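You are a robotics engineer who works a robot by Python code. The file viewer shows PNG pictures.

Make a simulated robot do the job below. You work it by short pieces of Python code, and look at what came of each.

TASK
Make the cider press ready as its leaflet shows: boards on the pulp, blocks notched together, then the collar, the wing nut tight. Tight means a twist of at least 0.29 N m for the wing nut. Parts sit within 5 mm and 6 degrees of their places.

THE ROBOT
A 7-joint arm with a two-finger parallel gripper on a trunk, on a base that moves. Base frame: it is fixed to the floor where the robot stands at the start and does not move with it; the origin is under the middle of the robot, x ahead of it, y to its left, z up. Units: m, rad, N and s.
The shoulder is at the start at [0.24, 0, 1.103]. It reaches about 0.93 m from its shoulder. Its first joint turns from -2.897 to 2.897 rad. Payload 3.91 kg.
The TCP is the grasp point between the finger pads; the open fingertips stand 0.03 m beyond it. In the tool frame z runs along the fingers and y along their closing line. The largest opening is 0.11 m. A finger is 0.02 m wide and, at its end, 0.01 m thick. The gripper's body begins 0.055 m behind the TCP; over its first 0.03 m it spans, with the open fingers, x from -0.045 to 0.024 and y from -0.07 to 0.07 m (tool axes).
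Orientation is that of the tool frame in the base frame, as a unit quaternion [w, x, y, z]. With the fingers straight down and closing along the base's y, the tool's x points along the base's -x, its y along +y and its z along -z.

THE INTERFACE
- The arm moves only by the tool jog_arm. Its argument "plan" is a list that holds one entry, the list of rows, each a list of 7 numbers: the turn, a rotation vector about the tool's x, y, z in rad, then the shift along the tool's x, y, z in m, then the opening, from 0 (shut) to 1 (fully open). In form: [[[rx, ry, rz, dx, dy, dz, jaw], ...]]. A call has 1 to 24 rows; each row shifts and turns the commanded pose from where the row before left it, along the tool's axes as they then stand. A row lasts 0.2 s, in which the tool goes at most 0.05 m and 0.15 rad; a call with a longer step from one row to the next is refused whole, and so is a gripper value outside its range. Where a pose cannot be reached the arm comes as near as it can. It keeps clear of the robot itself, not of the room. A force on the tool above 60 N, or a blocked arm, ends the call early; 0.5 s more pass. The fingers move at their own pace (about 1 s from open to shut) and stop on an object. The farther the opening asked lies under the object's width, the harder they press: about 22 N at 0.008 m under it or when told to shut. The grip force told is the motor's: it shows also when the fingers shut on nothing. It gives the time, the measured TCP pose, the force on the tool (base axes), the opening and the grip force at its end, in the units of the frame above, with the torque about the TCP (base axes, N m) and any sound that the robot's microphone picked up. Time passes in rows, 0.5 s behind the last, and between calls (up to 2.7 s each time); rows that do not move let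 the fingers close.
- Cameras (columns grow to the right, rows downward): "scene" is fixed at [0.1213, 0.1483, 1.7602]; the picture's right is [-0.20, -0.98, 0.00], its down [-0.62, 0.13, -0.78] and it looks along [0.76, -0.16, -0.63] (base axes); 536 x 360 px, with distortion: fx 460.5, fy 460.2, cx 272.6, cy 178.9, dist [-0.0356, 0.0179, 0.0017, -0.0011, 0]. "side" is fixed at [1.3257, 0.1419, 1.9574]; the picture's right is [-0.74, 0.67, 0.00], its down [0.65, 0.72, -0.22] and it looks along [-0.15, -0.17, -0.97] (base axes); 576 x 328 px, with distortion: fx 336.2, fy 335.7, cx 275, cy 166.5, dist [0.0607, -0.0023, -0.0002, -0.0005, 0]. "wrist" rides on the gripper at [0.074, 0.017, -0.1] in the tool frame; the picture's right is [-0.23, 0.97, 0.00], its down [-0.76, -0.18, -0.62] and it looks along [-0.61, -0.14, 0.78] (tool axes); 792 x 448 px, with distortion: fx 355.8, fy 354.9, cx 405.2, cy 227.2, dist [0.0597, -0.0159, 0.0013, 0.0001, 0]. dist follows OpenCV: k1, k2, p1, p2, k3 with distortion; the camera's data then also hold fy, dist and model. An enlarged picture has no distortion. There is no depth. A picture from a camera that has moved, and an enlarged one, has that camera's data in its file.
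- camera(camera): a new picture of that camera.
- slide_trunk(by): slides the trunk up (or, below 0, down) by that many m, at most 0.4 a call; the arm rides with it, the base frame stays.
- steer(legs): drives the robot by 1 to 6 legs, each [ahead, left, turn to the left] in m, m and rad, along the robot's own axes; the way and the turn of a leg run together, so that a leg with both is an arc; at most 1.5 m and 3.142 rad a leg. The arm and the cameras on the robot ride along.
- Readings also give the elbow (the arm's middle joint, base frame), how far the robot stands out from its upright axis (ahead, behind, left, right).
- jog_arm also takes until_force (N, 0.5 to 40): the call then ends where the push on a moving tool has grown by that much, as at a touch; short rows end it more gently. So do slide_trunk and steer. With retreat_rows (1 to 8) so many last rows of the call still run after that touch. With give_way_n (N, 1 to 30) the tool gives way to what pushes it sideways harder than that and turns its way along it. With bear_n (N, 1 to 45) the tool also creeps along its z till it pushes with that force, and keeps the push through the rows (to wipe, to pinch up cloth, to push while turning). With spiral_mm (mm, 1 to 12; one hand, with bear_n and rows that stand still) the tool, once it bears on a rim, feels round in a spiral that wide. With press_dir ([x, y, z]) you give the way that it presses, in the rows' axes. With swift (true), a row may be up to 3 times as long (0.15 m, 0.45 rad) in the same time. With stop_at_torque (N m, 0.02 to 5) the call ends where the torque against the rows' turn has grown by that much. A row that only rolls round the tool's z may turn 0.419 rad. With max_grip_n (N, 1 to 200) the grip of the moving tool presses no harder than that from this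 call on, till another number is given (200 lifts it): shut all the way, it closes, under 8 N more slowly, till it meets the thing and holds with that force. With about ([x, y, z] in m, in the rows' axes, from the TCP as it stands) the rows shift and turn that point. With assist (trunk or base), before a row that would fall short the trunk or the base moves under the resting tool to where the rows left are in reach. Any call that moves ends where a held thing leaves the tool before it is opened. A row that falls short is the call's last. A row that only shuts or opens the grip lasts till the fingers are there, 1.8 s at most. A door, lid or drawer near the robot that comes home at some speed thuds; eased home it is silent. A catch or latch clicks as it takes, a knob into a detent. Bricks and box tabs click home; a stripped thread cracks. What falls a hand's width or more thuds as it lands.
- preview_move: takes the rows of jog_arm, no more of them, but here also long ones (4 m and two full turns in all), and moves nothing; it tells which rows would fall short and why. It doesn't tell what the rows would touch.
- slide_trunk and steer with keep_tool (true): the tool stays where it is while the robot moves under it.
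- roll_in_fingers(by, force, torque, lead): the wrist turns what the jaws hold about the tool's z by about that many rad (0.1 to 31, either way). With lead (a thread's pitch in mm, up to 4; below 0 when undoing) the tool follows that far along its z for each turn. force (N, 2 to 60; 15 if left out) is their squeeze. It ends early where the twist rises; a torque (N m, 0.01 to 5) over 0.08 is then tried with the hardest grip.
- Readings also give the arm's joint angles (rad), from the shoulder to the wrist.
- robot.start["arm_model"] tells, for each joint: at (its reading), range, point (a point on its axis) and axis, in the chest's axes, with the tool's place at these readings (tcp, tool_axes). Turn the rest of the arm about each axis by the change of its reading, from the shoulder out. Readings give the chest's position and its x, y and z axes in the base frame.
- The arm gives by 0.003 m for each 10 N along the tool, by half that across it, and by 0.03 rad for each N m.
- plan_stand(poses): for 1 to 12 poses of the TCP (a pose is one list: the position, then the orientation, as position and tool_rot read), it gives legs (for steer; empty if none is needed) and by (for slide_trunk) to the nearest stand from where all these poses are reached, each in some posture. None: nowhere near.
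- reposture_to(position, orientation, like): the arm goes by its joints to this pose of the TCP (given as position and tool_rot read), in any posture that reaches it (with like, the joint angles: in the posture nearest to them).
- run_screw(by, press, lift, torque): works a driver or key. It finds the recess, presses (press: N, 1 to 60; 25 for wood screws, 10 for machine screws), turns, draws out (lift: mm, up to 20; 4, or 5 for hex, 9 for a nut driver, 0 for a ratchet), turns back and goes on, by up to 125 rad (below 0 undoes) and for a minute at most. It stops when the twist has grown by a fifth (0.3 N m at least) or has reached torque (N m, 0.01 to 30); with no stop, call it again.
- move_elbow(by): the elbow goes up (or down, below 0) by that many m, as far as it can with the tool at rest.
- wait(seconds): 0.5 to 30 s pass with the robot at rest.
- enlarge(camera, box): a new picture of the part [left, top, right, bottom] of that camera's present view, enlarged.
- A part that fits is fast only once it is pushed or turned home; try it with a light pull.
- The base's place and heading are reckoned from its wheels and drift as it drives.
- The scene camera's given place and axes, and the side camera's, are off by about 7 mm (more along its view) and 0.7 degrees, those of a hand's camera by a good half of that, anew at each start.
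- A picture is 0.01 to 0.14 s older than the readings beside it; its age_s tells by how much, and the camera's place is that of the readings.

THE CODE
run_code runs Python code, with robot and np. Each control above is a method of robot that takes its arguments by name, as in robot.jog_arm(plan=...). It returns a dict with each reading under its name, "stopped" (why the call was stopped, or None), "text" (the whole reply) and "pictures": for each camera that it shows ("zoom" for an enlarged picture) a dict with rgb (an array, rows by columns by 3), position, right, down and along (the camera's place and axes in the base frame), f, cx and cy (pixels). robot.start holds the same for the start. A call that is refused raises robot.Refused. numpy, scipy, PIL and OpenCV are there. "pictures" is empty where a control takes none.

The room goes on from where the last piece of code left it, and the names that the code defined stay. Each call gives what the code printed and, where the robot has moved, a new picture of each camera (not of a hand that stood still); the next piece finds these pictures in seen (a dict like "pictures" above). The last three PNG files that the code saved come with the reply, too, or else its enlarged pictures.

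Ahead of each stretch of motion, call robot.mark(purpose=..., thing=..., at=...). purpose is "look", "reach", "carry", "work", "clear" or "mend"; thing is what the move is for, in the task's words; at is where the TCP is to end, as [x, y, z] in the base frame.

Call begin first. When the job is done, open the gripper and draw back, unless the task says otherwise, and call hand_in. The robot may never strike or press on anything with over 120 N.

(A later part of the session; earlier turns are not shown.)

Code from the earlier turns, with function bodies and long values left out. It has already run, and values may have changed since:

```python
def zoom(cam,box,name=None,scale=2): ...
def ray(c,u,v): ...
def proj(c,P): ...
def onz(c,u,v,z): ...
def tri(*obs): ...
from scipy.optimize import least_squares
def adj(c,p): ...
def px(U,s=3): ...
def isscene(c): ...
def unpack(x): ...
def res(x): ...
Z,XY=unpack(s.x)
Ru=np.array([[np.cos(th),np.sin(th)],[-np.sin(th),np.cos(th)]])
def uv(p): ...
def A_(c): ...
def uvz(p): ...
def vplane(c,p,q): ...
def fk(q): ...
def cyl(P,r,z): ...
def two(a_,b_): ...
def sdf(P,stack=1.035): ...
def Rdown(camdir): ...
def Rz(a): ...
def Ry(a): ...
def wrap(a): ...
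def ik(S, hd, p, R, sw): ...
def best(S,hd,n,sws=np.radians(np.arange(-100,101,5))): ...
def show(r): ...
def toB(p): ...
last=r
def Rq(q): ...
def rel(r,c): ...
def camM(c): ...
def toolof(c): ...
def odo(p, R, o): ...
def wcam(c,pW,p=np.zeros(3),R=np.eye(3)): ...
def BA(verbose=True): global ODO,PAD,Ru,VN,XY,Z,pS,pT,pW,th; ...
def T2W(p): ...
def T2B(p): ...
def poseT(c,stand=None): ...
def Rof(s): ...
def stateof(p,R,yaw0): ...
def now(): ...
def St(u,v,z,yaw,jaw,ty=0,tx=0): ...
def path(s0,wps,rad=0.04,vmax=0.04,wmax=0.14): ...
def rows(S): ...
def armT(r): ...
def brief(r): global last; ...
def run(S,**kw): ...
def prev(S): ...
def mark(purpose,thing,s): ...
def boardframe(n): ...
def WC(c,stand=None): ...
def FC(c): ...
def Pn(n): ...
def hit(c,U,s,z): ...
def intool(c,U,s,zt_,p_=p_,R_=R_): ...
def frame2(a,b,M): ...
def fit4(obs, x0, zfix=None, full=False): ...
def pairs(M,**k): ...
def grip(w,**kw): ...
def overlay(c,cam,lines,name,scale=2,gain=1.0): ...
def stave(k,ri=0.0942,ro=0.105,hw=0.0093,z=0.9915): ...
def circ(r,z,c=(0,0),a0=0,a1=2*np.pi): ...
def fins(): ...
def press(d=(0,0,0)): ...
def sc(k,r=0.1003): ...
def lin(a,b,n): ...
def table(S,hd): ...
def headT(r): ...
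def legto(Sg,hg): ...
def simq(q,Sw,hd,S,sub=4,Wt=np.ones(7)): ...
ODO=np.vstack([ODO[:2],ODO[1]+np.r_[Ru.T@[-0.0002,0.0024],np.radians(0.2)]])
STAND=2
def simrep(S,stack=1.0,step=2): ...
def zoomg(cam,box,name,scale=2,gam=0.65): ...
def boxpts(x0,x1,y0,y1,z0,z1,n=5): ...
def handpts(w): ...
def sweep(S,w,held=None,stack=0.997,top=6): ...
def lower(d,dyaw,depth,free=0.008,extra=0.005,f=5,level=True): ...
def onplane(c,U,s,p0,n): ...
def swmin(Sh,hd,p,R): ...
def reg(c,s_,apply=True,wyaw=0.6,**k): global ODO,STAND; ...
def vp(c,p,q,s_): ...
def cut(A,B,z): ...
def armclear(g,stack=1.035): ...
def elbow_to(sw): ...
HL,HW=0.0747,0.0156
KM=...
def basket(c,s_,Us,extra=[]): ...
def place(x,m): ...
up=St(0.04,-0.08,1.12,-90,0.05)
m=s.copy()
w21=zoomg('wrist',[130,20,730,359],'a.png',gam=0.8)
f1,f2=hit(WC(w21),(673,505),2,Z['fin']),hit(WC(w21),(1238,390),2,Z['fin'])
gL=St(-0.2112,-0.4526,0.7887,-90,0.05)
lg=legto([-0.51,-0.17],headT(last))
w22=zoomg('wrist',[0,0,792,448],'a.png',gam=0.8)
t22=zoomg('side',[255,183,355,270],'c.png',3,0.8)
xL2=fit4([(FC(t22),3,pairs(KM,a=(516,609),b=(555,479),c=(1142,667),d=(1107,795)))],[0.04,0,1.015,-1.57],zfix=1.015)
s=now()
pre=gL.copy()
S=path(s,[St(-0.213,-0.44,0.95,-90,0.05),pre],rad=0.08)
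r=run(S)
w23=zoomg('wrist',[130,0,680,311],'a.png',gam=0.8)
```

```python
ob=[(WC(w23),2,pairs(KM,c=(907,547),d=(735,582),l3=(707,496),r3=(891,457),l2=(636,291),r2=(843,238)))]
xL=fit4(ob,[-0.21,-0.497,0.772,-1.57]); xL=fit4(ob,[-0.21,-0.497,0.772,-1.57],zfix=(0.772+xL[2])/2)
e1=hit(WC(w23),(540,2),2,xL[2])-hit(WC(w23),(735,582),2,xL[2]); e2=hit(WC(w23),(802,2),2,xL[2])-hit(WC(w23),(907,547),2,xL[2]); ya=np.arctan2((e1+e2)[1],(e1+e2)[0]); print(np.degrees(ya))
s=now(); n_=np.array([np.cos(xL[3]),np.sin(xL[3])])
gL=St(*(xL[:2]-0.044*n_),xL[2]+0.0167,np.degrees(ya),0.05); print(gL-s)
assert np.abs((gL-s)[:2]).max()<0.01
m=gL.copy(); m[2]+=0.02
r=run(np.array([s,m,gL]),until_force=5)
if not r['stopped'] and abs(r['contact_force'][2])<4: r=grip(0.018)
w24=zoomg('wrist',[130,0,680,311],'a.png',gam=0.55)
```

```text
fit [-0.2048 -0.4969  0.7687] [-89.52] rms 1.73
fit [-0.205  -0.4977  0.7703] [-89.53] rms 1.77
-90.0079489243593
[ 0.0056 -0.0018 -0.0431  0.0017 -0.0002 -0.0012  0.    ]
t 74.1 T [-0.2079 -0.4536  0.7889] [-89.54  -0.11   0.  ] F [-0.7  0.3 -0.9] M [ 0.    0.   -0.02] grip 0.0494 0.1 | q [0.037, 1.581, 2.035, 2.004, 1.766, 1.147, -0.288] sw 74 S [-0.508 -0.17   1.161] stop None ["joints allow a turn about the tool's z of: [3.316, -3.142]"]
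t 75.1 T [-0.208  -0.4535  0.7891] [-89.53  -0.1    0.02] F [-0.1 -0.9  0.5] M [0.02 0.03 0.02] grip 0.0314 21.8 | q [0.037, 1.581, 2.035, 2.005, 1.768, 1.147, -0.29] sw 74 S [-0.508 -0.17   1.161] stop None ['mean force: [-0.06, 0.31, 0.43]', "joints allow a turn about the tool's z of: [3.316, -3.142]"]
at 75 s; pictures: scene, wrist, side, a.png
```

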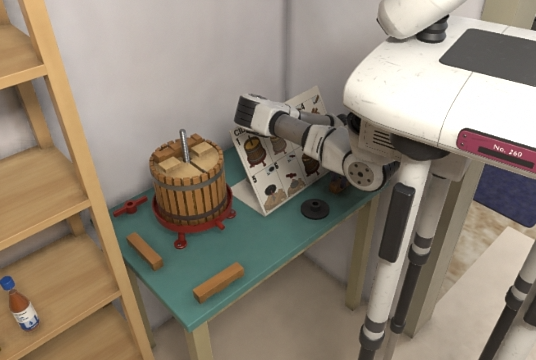

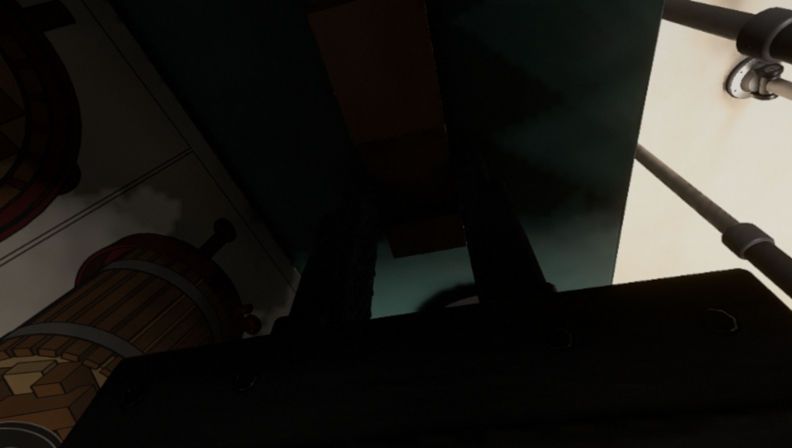

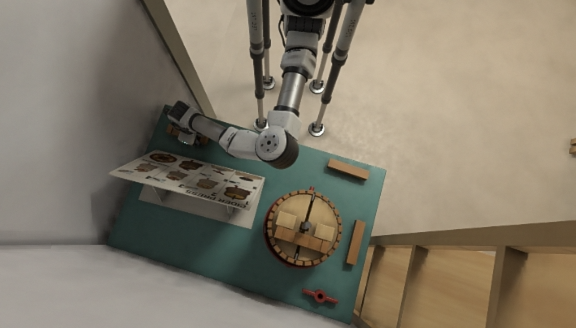

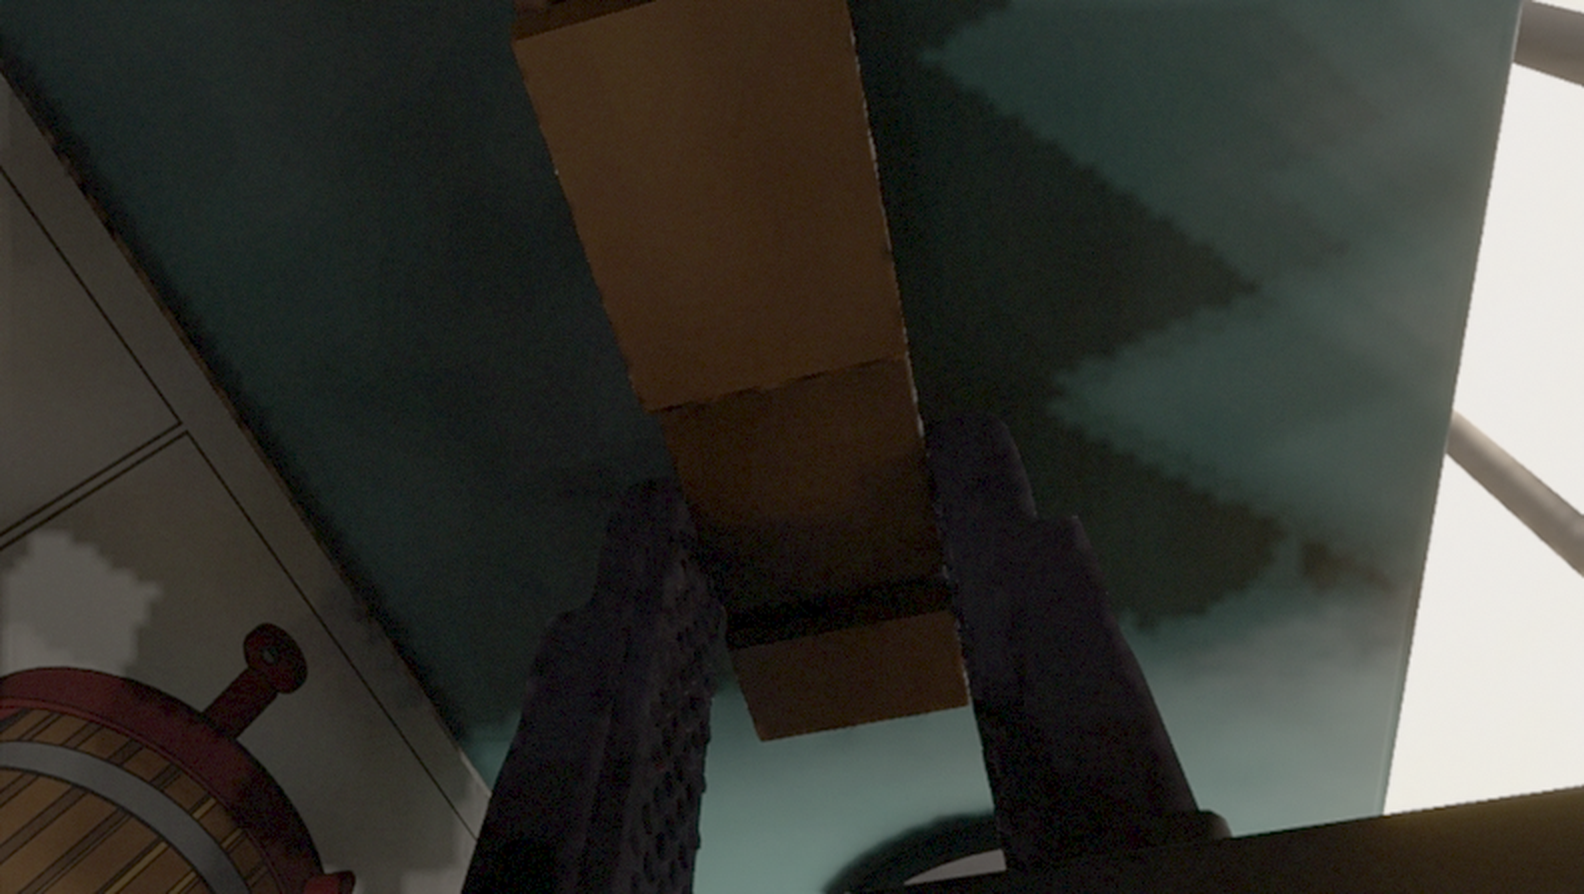

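```python
def shiftodo(du,dv,dyaw=0):
    global ODO,STAND
    ODO=np.vstack([ODO,ODO[STAND]+np.r_[Ru.T@[du,dv],np.radians(dyaw)]]); STAND=len(ODO)-1
shiftodo(-0.0035,0.002,-0.2)
s=now(); J=0.018
S=path(s,[St(s[0],s[1],0.87,-90,J),St(-0.19,-0.26,1.10,-90,J),St(-0.11,0.035,1.105,-90,J),St(-0.043,0.044,1.10,-90,J),St(-0.040,0.044,1.061,-90,J)],rad=[0.04,0.08,0.04,0.02])
sweep(S,0.032,boxpts(-0.03,0.12,-HW,HW,0.017,0.048),top=5); pr=prev(S)
mark('carry','block',St(-0.038,0.044,1.032,-90,J))
r=run(S)
w25=zoomg('wrist',[0,0,660,373],'a.png',gam=0.8)
t25=zoomg('side',[255,183,355,270],'c.png',3,0.8)
```

```text
('held', 'stack') 16 [-0.04   0.044  1.061]
   ('held', 'spindle') 16 [-0.04   0.044  1.061]
   ('held', 'basket') 18 [-0.04   0.044  1.061]
   ('fing', 'spindle') 27 [-0.04   0.044  1.061]
   ('body', 'spindle') 34 [-0.04   0.044  1.061]
21 rows; every row is in reach
t 79.7 T [-0.0358  0.0448  1.0589] [-90.27  -0.29  -0.02] F [ 0.6 -0.1 -1.6] M [ 0.04 -0.    0.02] grip 0.0314 22.4 | q [-1.045, 1.726, 1.445, 1.688, 1.405, 1.679, 1.14] sw 88 S [-0.512 -0.166  1.161] stop None ["joints allow a turn about the tool's z of: [1.745, -4.189]"]
at 80 s; pictures: scene, wrist, side, a.png, c.png
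```

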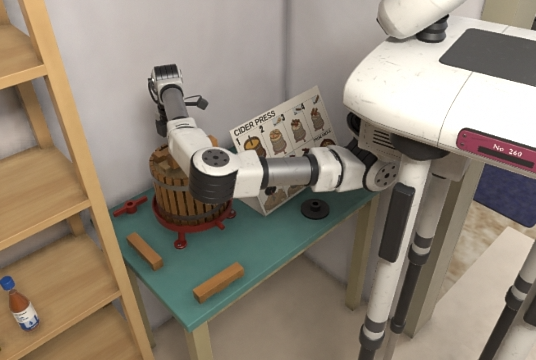

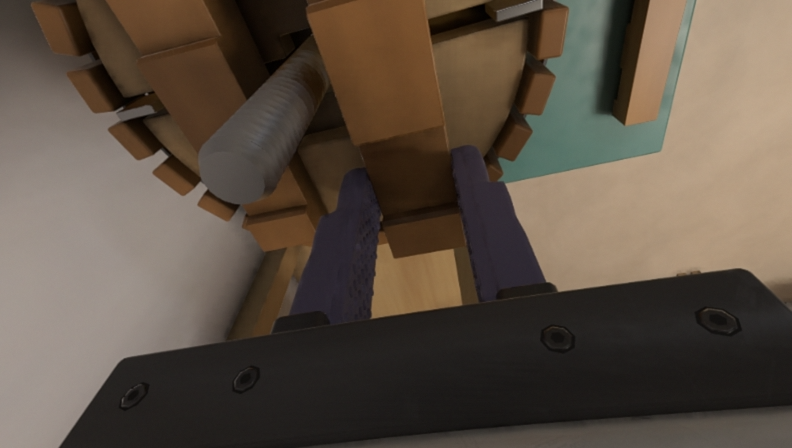

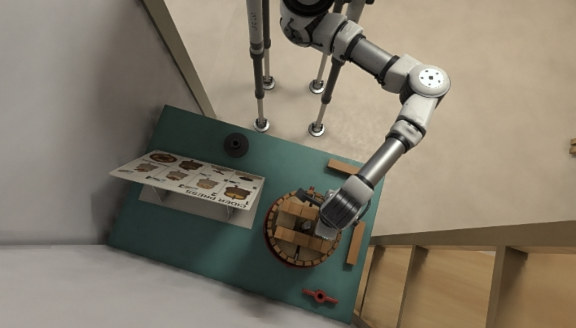

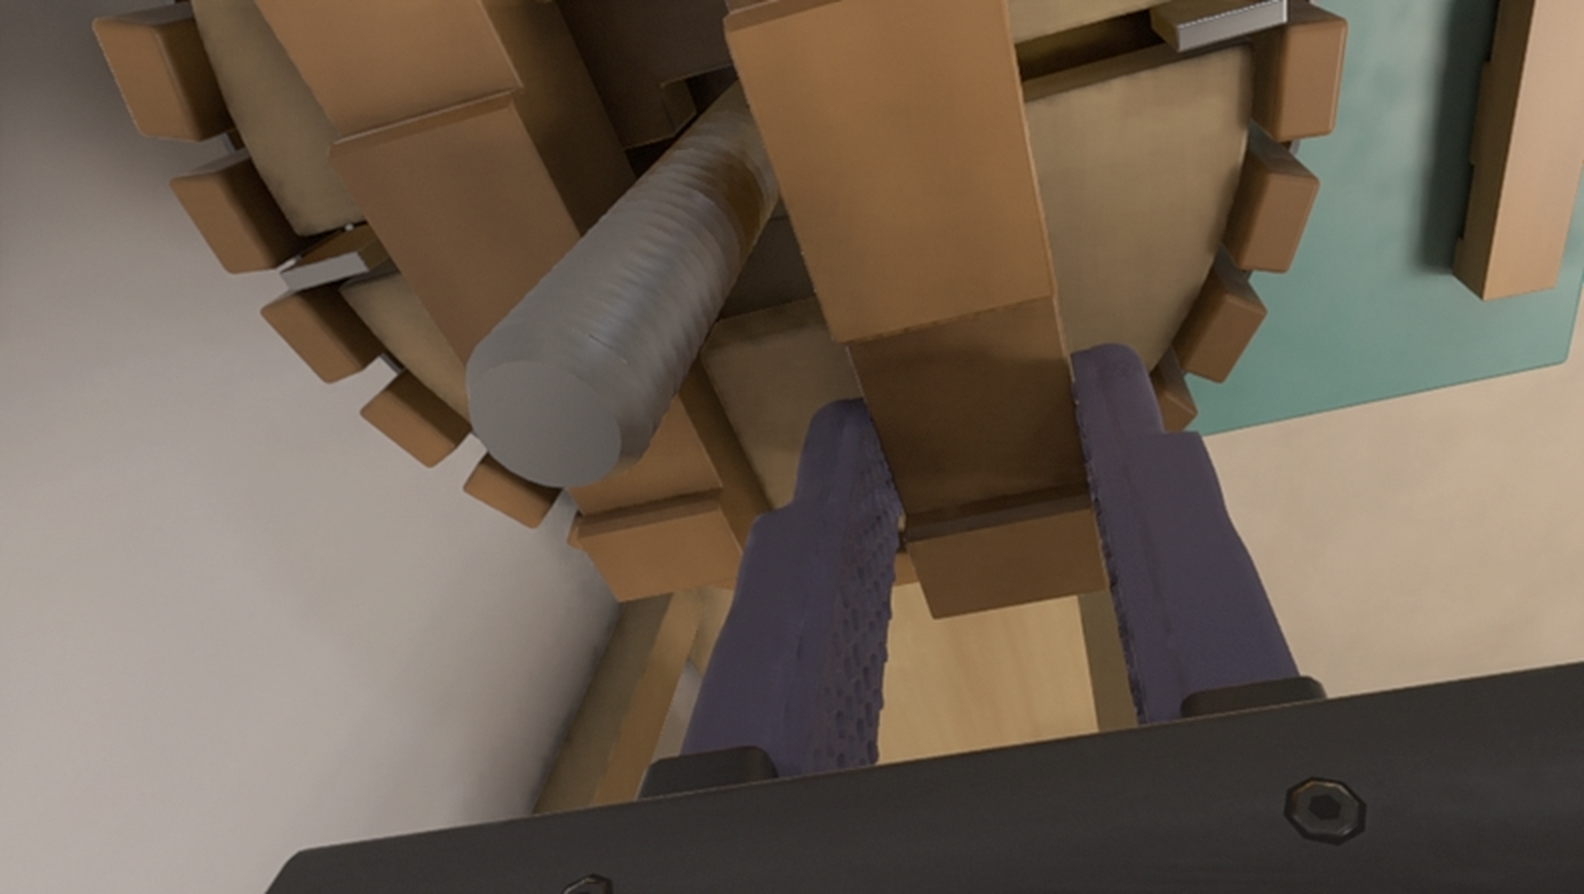

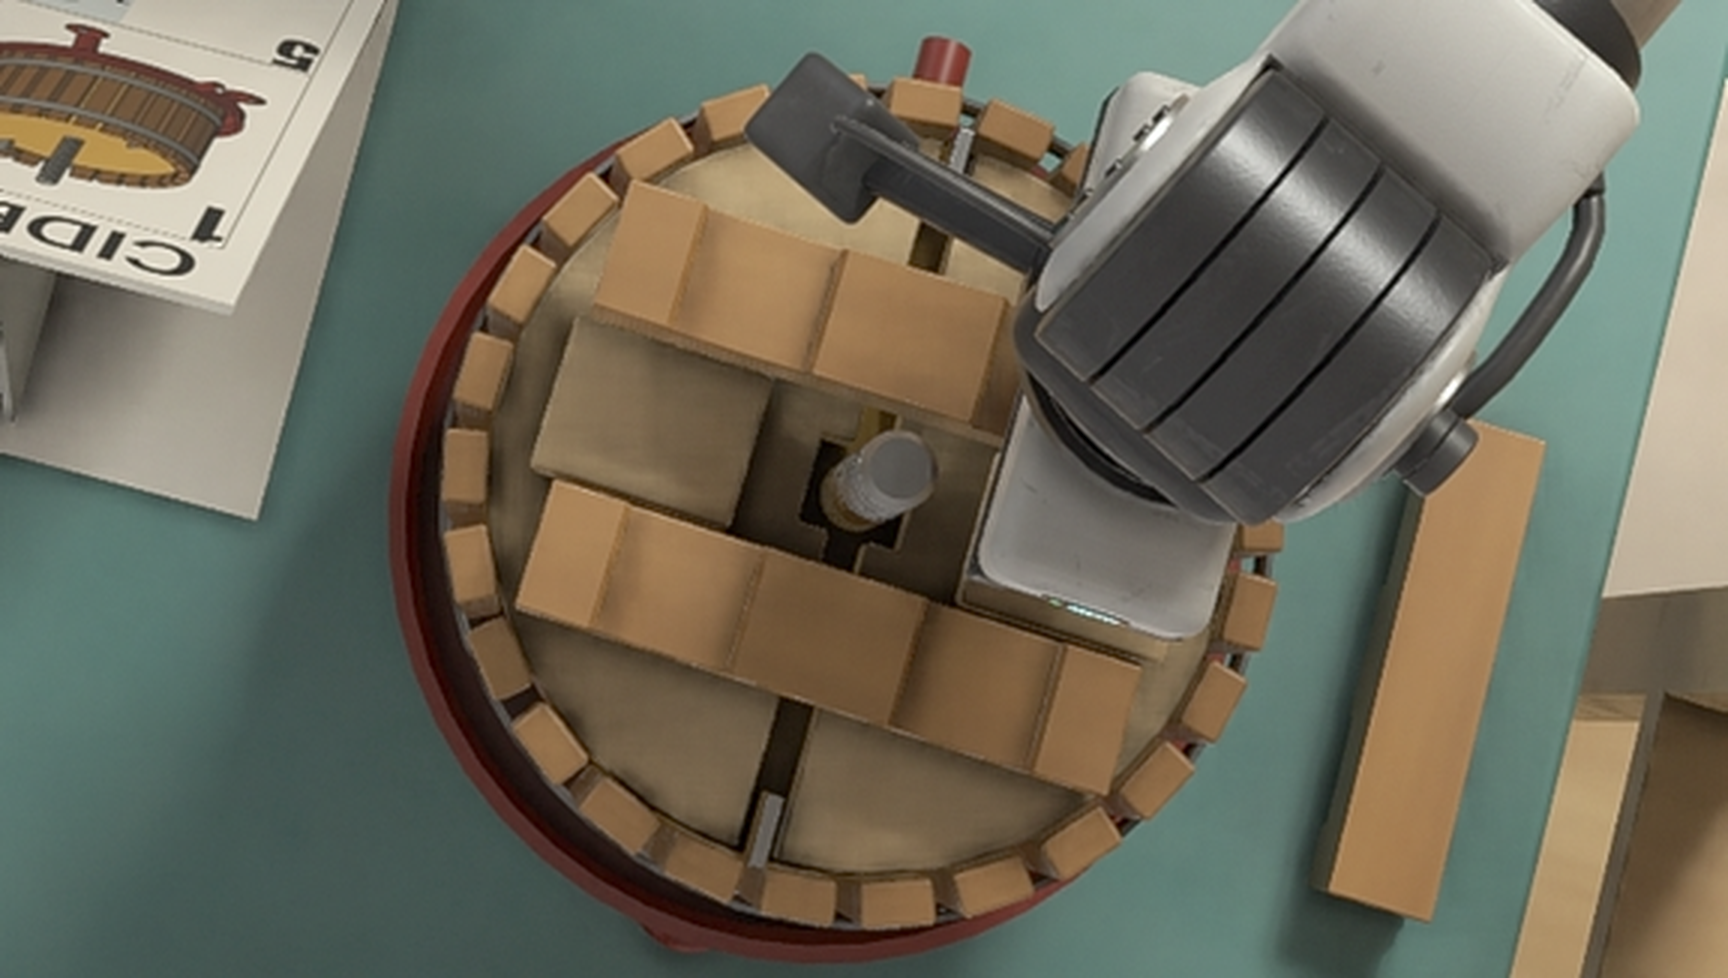

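```python
xL=fit4([(WC(w25),2,pairs(KM,d=(933,619),c=(1107,588),l3=(906,543),r3=(1092,507),l2=(835,343),r2=(1053,294),l1=(723,36)))],[-0.04,0,1.04,-1.57],full=True)
x2=fit4([(WC(w25),2,pairs(KM,d=(618,603),l3=(574,537),r3=(719,507),l1=(329,157),r1=(514,104)))],[0.04,0,1.015,-1.57])
x2=fit4([(WC(w25),2,pairs(KM,d=(618,603),l3=(574,537),r3=(719,507),l1=(329,157),r1=(514,104)))],[0.04,0,1.015,-1.57],zfix=1.015)
e=reg(w25,2,apply=False,sp=(546,424),finF=(363,261),finN=(1177,38))
xLs=fit4([(FC(t25),3,pairs(KM,a=(596,305),b=(633,179),l0=(666,328),r0=(702,202),l1=(815,375),r1=(850,249),l2=(968,423),r2=(1003,296)))],[-0.04,0,1.04,-1.57],zfix=xL[2]-e[2])
```

```text
fit [-0.0364 -0.0007  1.0445] [-90.44   0.52  -2.  ] rms 1.06
fit [0.0363 0.0025 1.0155] [-90.42] rms 1.0
fit [0.0365 0.0026 1.015 ] [-90.38] rms 0.98
fit [-0.0009  0.0036 -0.0007] [0.45] rms 0.23
fit [-0.0342 -0.0032  1.0452] [-89.98] rms 0.51
at 80 s; pictures: none, as the robot has not moved
```

```python
r=lower([-0.0035,0.0032],0.1,0.026,free=0.006)
w26=zoomg('wrist',[0,0,660,373],'a.png',gam=0.8)
t26=zoomg('side',[255,183,355,270],'c.png',3,0.8)
```

```text
t 82.5 T [-0.0391  0.0464  1.0324] [-90.38   0.49   0.01] F [0.9 0.3 0.2] M [ 0.08 -0.01  0.02] grip 0.0314 22.1 | q [-1.063, 1.688, 1.478, 1.712, 1.436, 1.642, 1.14] sw 88 S [-0.512 -0.166  1.161] stop stopped in row 11: the force on the tool changed by as much as was asked; the commanded pose now lies on the row's line, as far along as the tool got ["joints allow a turn about the tool's z of: [1.745, -4.189]", "stopped in row 11: the force on the tool changed by as much as was asked; the commanded pose now lies on the row's line, as far along as the tool got"]
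at 83 s; pictures: scene, wrist, side, a.png, c.png
```

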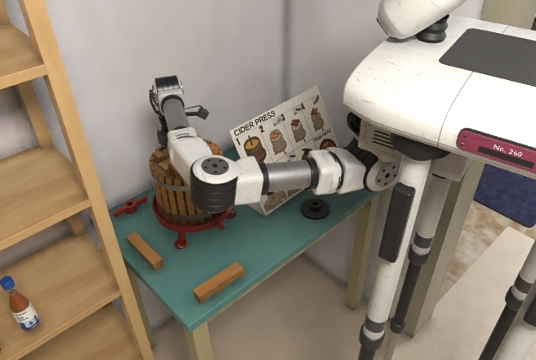

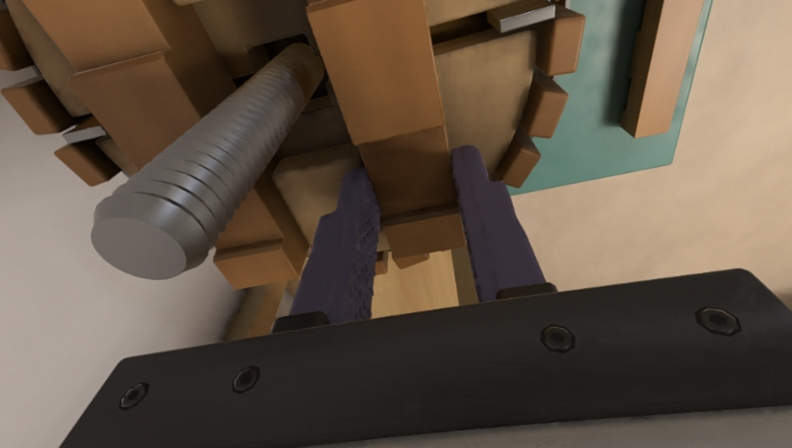

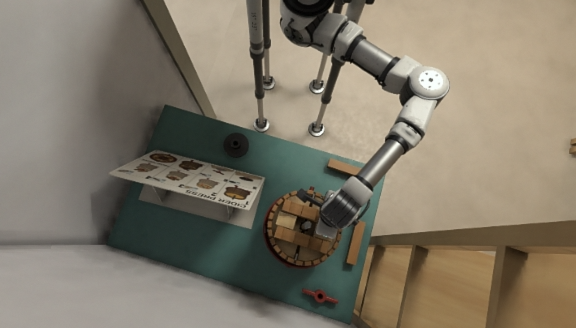

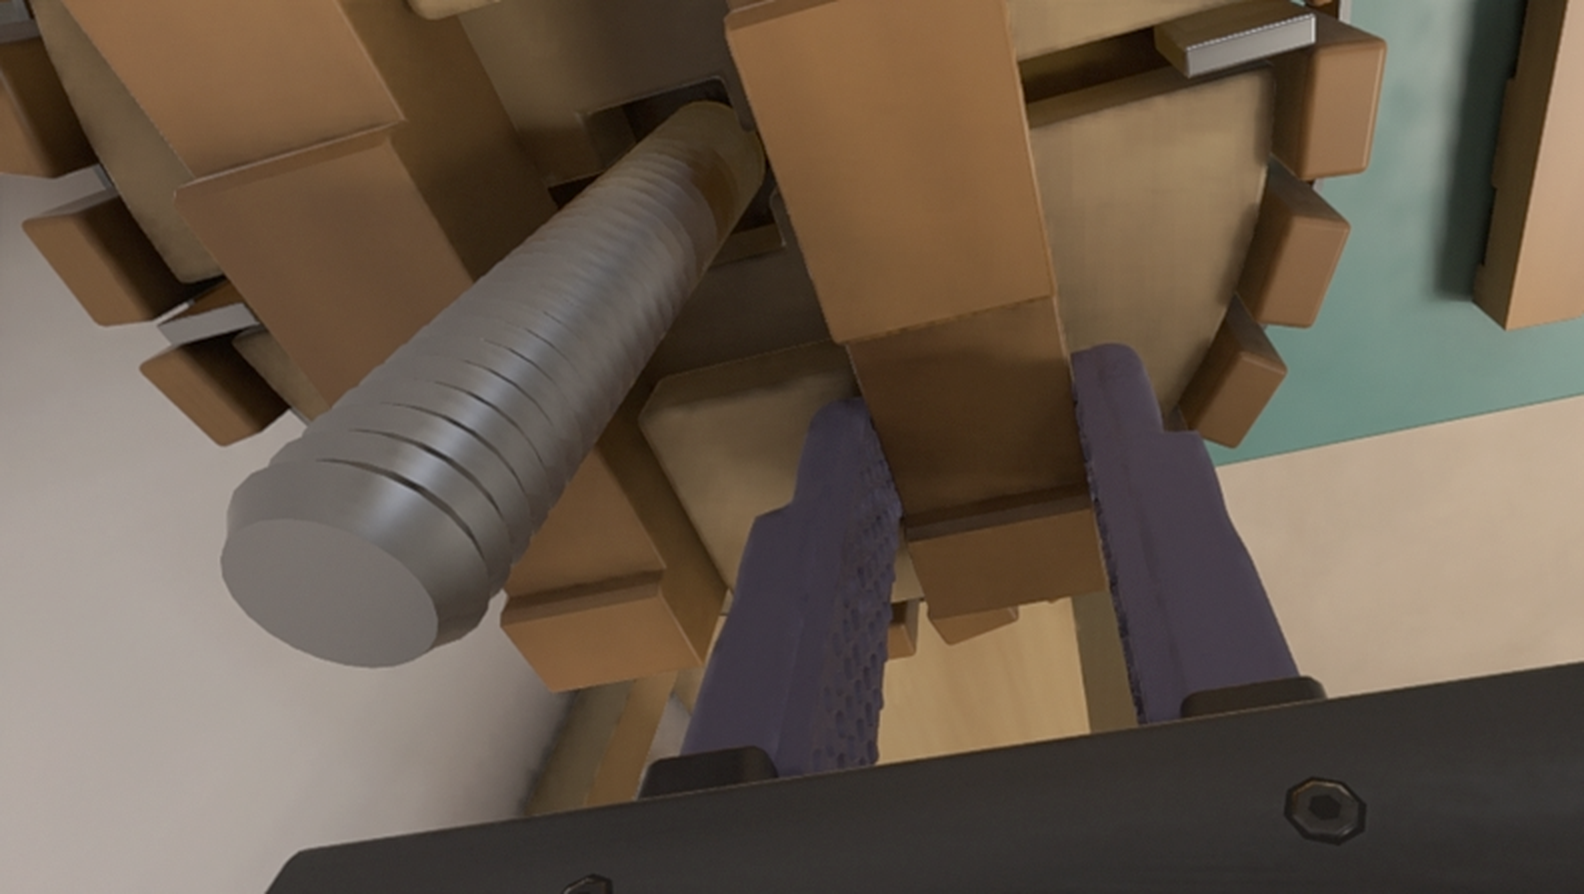

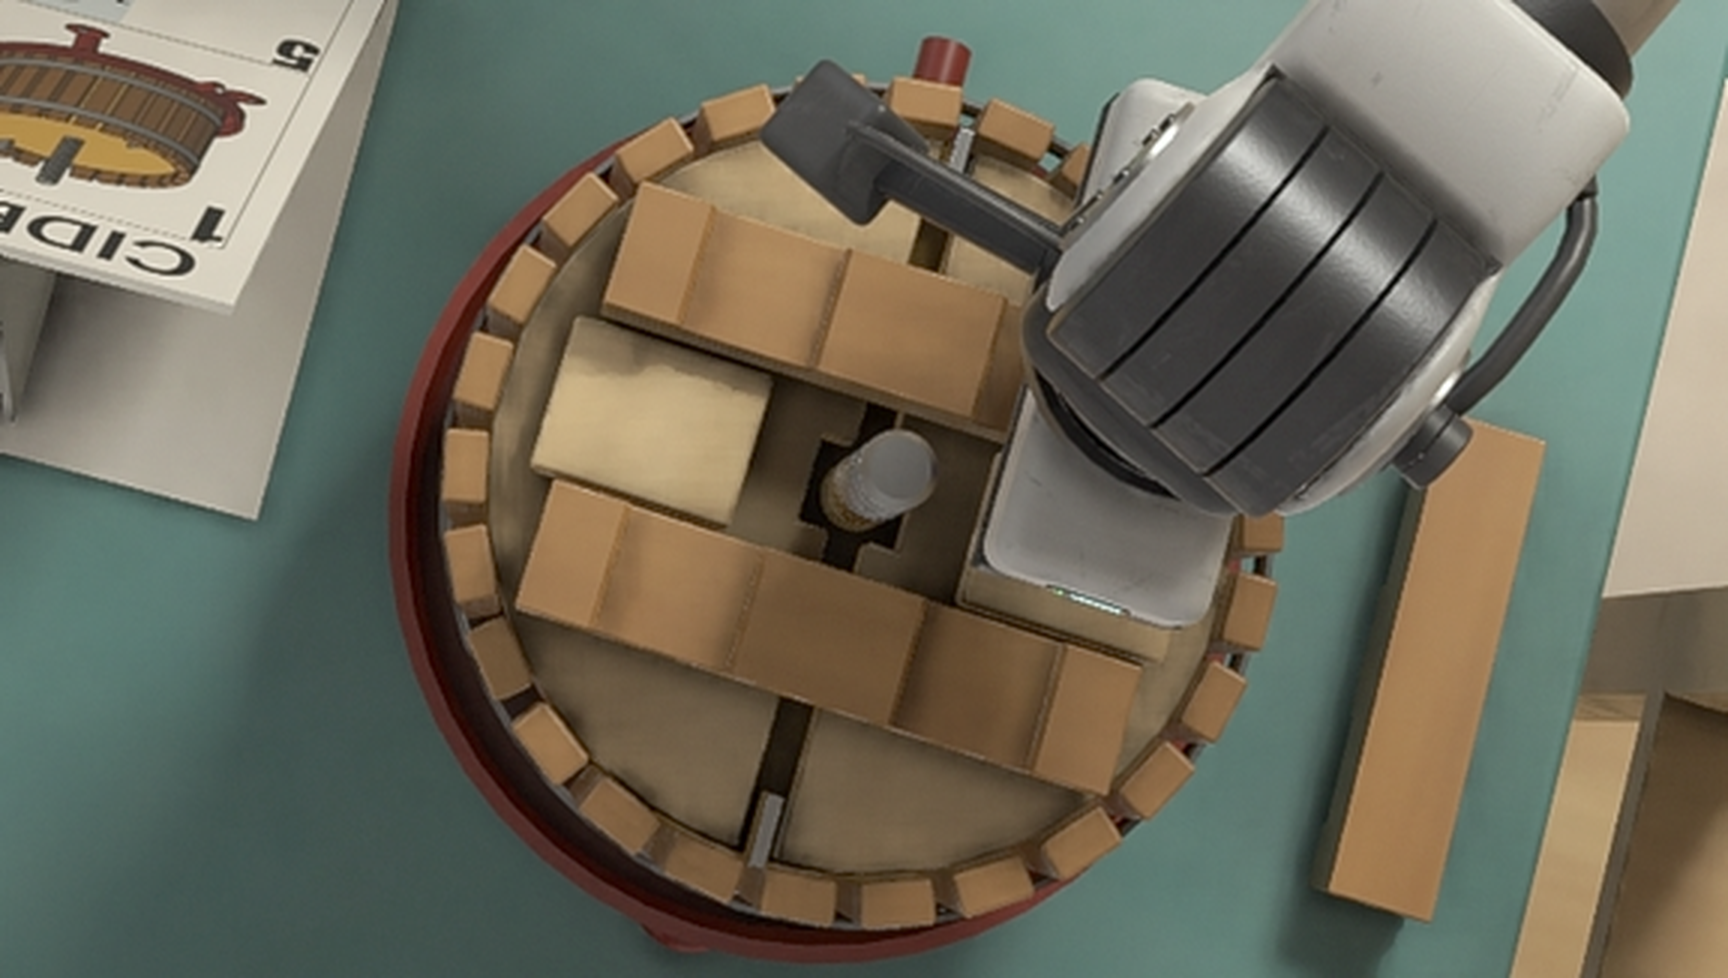

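```python
xL1=fit4([(FC(t26),3,pairs(KM,a=(607,304),b=(645,180),l1=(821,371),r1=(856,249),l2=(970,418),r2=(1003,295)))],[-0.04,0,1.015,-1.57],zfix=1.015); print(xL2-xL1)
assert abs(xL2[0]-xL1[0]-0.076)<0.0013 and abs(xL2[1]-xL1[1])<0.0015
shiftodo(0.001,-0.0025,0)
s=now(); J=0.05
gU=St(-0.048,0.198,0.787,0.5,J); pre=gU+[0,-0.005,0.043,0,0,0,0]
mk=lambda s: path(s,[St(s[0],s[1]+0.003,1.075,-88,J),St(-0.05,0.15,1.095,-10,J),St(-0.048,0.19,1.04,0,J),pre],rad=[0.02,0.03,0.03])
S=mk(s); sweep(S,J,stack=0.99,top=5); pr=prev(S); simrep(S,1.015,3)
```

```text
fit [-0.0386 -0.0006  1.015 ] [-90.12] rms 0.47
[0.0769 0.0008 0.     0.0039]
   ('fing', 'basket') 13 [-0.038  0.044  1.038]
   ('body', 'spindle') 15 [-0.038  0.044  1.038]
   ('fing', 'stack') 18 [-0.038  0.044  1.038]
   ('body', 'shelf') 18 [-0.048  0.193  0.83 ]
   ('wrist', 'shelf') 25 [-0.048  0.193  0.83 ]
19 rows; every row is in reach
[(1.048, 88, 129, 'spindle'), (1.08, 87, 128, 'shelf'), (1.086, 86, 102, 'shelf'), (1.09, 84, 76, 'shelf'), (1.031, 83, 31, 'shelf'), (0.912, 83, 27, 'shelf'), (0.83, 83, 26, 'shelf')] [-1.123   1.4827  1.7967  1.3751  1.615   1.3325 -0.0519]
at 83 s; pictures: scene, wrist, side
```

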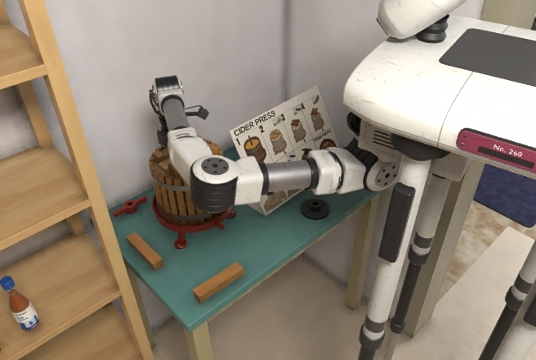

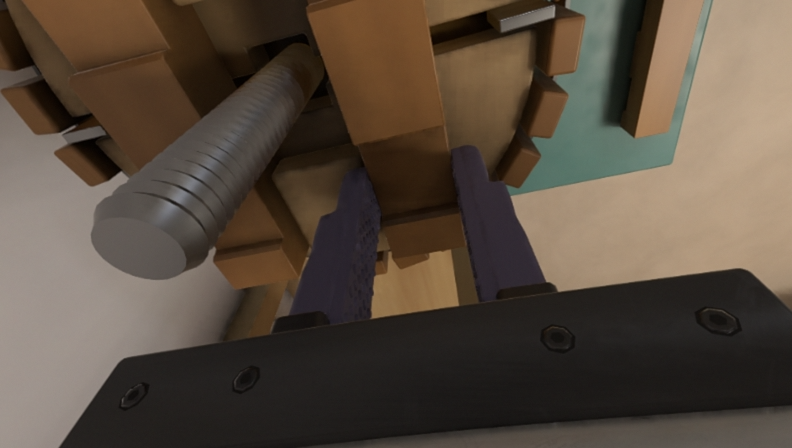

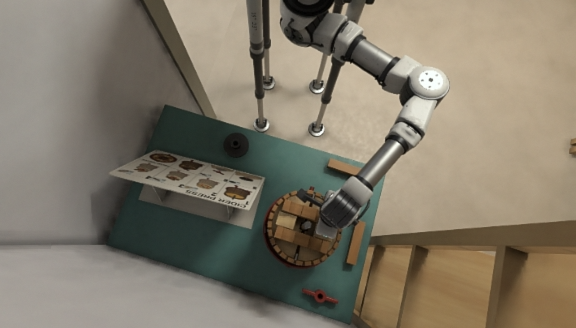

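```python
mark('clear','block',s+[0,0,0.04,0,0,0,0])
r=grip(0.044)
mark('reach','block',gU)
r=run(mk(now())); print(armclear(armT(last),1.015))
w27=zoomg('wrist',[130,0,680,311],'a.png',gam=0.8)
t27=zoomg('side',[255,183,355,270],'c.png',3,0.8)
```

```text
t 83.3 T [-0.0381  0.0439  1.0324] [-90.38   0.48  -0.01] F [ 0.6 -0.5  0.4] M [-0.01  0.02  0.01] grip 0.0445 0.1 | q [-1.063, 1.688, 1.478, 1.712, 1.436, 1.642, 1.14] sw 88 S [-0.511 -0.169  1.161] stop None ['mean force: [0.32, 0.26, 0.17]', "joints allow a turn about the tool's z of: [1.745, -4.189]"]
t 87.5 T [-0.0487  0.1936  0.8282] [ 0.45 -0.03 -0.03] F [ 0.2 -0.  -0.4] M [-0.03 -0.01  0.04] grip 0.0496 0.0 | q [-1.126, 1.494, 1.812, 1.377, 1.6, 1.319, -0.051] sw 82 S [-0.511 -0.169  1.161] stop None ["joints allow a turn about the tool's z of: [2.967, -2.967]"]
(0.0247, 'shelf')
at 88 s; pictures: scene, wrist, side, a.png, c.png
```

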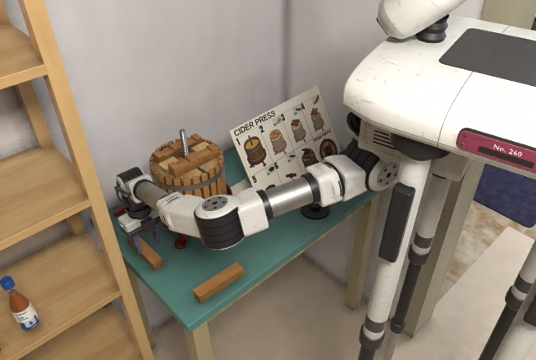

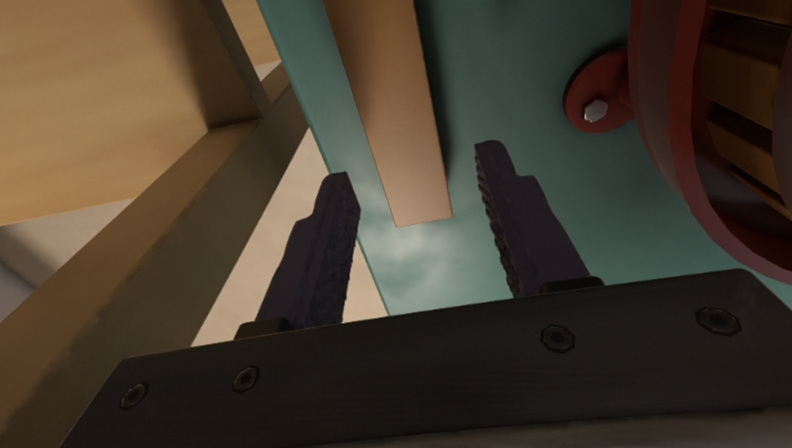

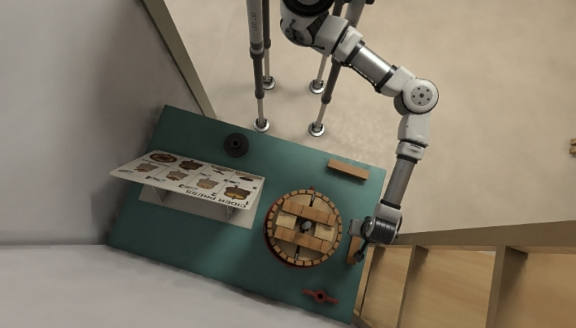

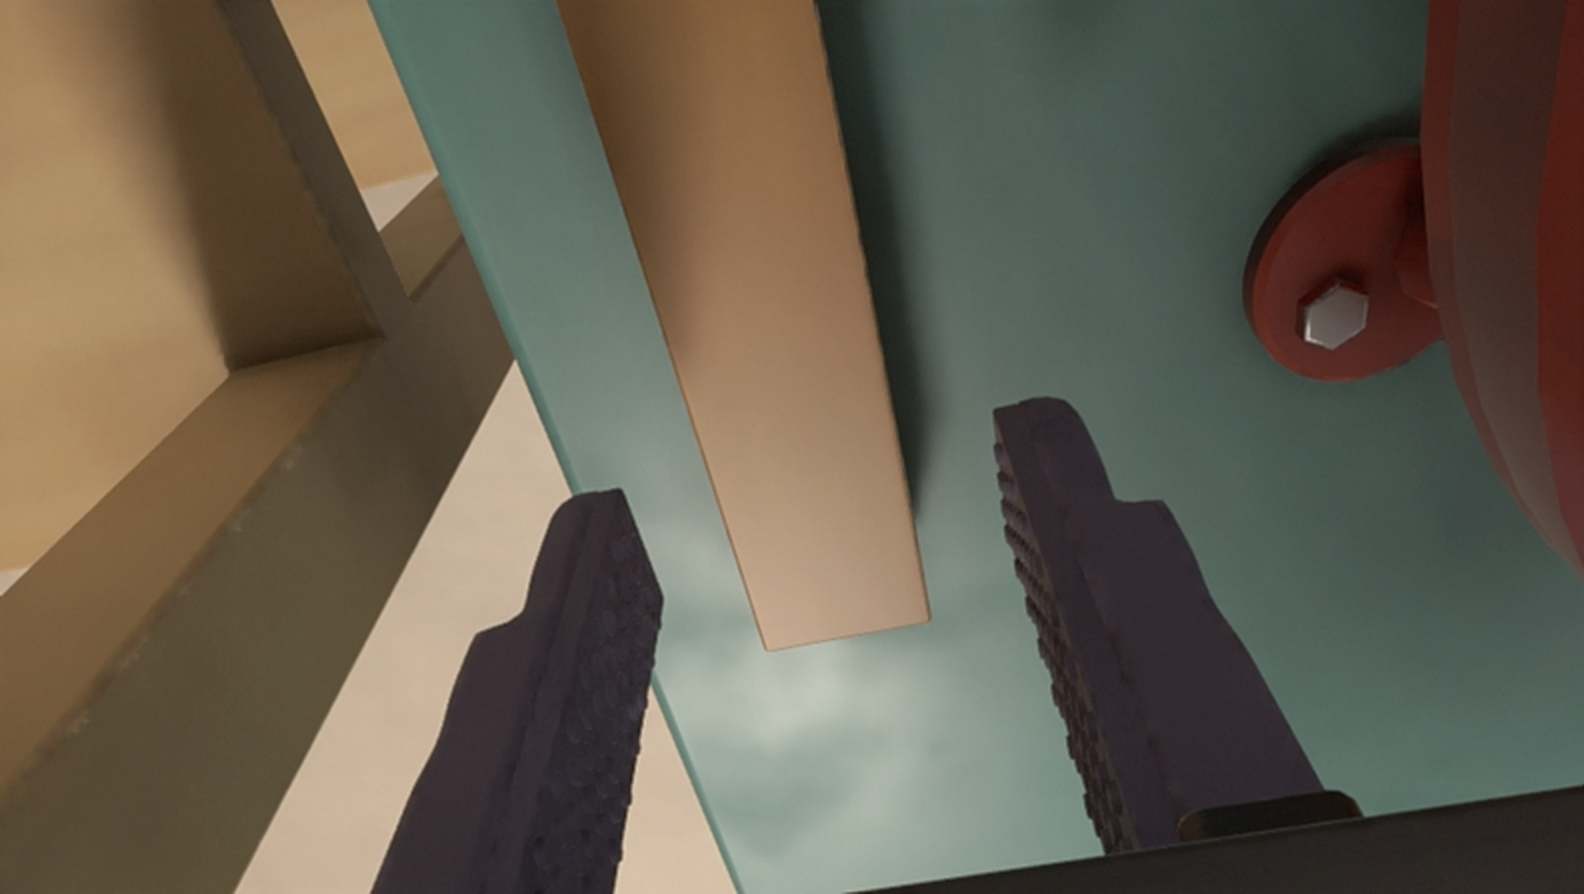

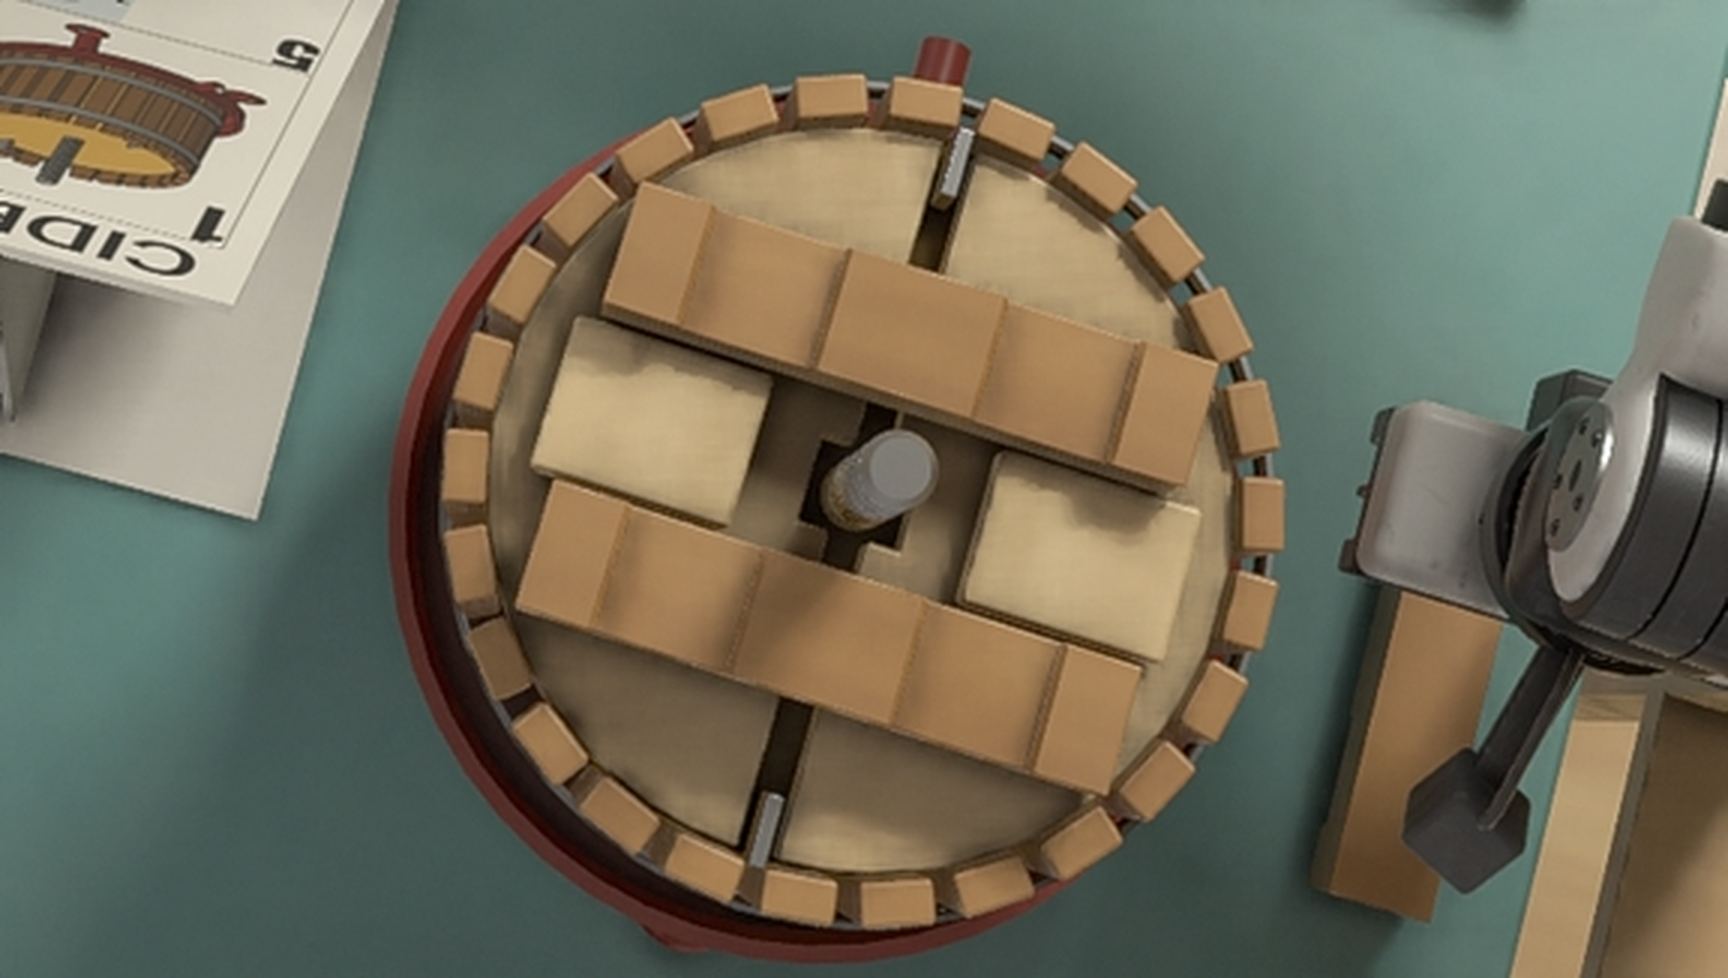

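```python
def fitblk(cam,s_,x0,left=[],right=[],zfix=None,**k):
    pr_=pairs(KM,**k)
    def res(x):
        R=Rz(x[3]); r=list((proj(cam,np.array([m for m,_ in pr_])@R.T+x[:3])-px([u for _,u in pr_],s_)).ravel())
        for L,sg in((left,1),(right,-1)):
            for U in L: r.append(((R.T@(hit(cam,U,s_,x[2])-x[:3]))[1]-sg*HW)*cam['f']/np.linalg.norm(cam['position']-x[:3]))
        if zfix is not None: r.append((x[2]-zfix)*1e5)
        return r
    s=least_squares(res,x0,x_scale=1e-3); print('blk',s.x[:3],np.degrees(s.x[3]).round(2),'rms',np.sqrt(np.mean(s.fun**2)).round(2)); return s.x
xL1=fit4([(FC(t27),3,pairs(KM,a=(607,304),b=(645,180),c=(1218,362),d=(1184,488)))],[-0.04,0,1.015,-1.57],zfix=1.015)
xU=fitblk(WC(w27),2,[-0.02,0.198,0.772,0],[(557,1)],[(816,1)],c=(931,621),d=(765,652))
def takeblk(xU,off=-0.028,dz=0.0145):
    s=now(); n_=np.array([np.cos(xU[3]),np.sin(xU[3])])
    g=St(*(xU[:2]+off*n_),xU[2]+dz,np.degrees(xU[3]),0.05); print(g-s)
    assert np.abs((g-s)[:2]).max()<0.01 and abs(xU[2]-0.772)<0.004
    m=g.copy(); m[2]+=0.02
    r=run(np.array([s,m,g]),until_force=5)
    if not r['stopped'] and abs(r['contact_force'][2])<4: r=grip(0.018)
takeblk(xU)
w28=zoomg('wrist',[130,0,730,339],'a.png',gam=0.8)
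```

```text
fit [-0.0386 -0.0008  1.015 ] [-90.22] rms 0.63
blk [-0.0159  0.1968  0.7738] 0.3 rms 0.17
[ 0.0049  0.0031 -0.0399 -0.0027  0.0005  0.0005  0.    ]
t 89.6 T [-0.0431  0.1962  0.7894] [ 0.44  0.11 -0.03] F [ 0.4 -0.3 -0.5] M [-0.01  0.02 -0.02] grip 0.0496 0.1 | q [-1.089, 1.424, 1.827, 1.297, 1.648, 1.285, -0.023] sw 83 S [-0.51  -0.168  1.162] stop None ["joints allow a turn about the tool's z of: [2.967, -2.967]"]
t 90.3 T [-0.043   0.1963  0.7893] [ 0.45  0.14 -0.04] F [0.8 0.8 0.7] M [ 0.05 -0.04  0.  ] grip 0.0312 22.4 | q [-1.091, 1.422, 1.827, 1.297, 1.648, 1.283, -0.021] sw 83 S [-0.51  -0.168  1.162] stop None ['mean force: [-0.18, -0.08, 0.06]', "joints allow a turn about the tool's z of: [2.967, -2.967]"]
at 90 s; pictures: scene, wrist, side, a.png
```

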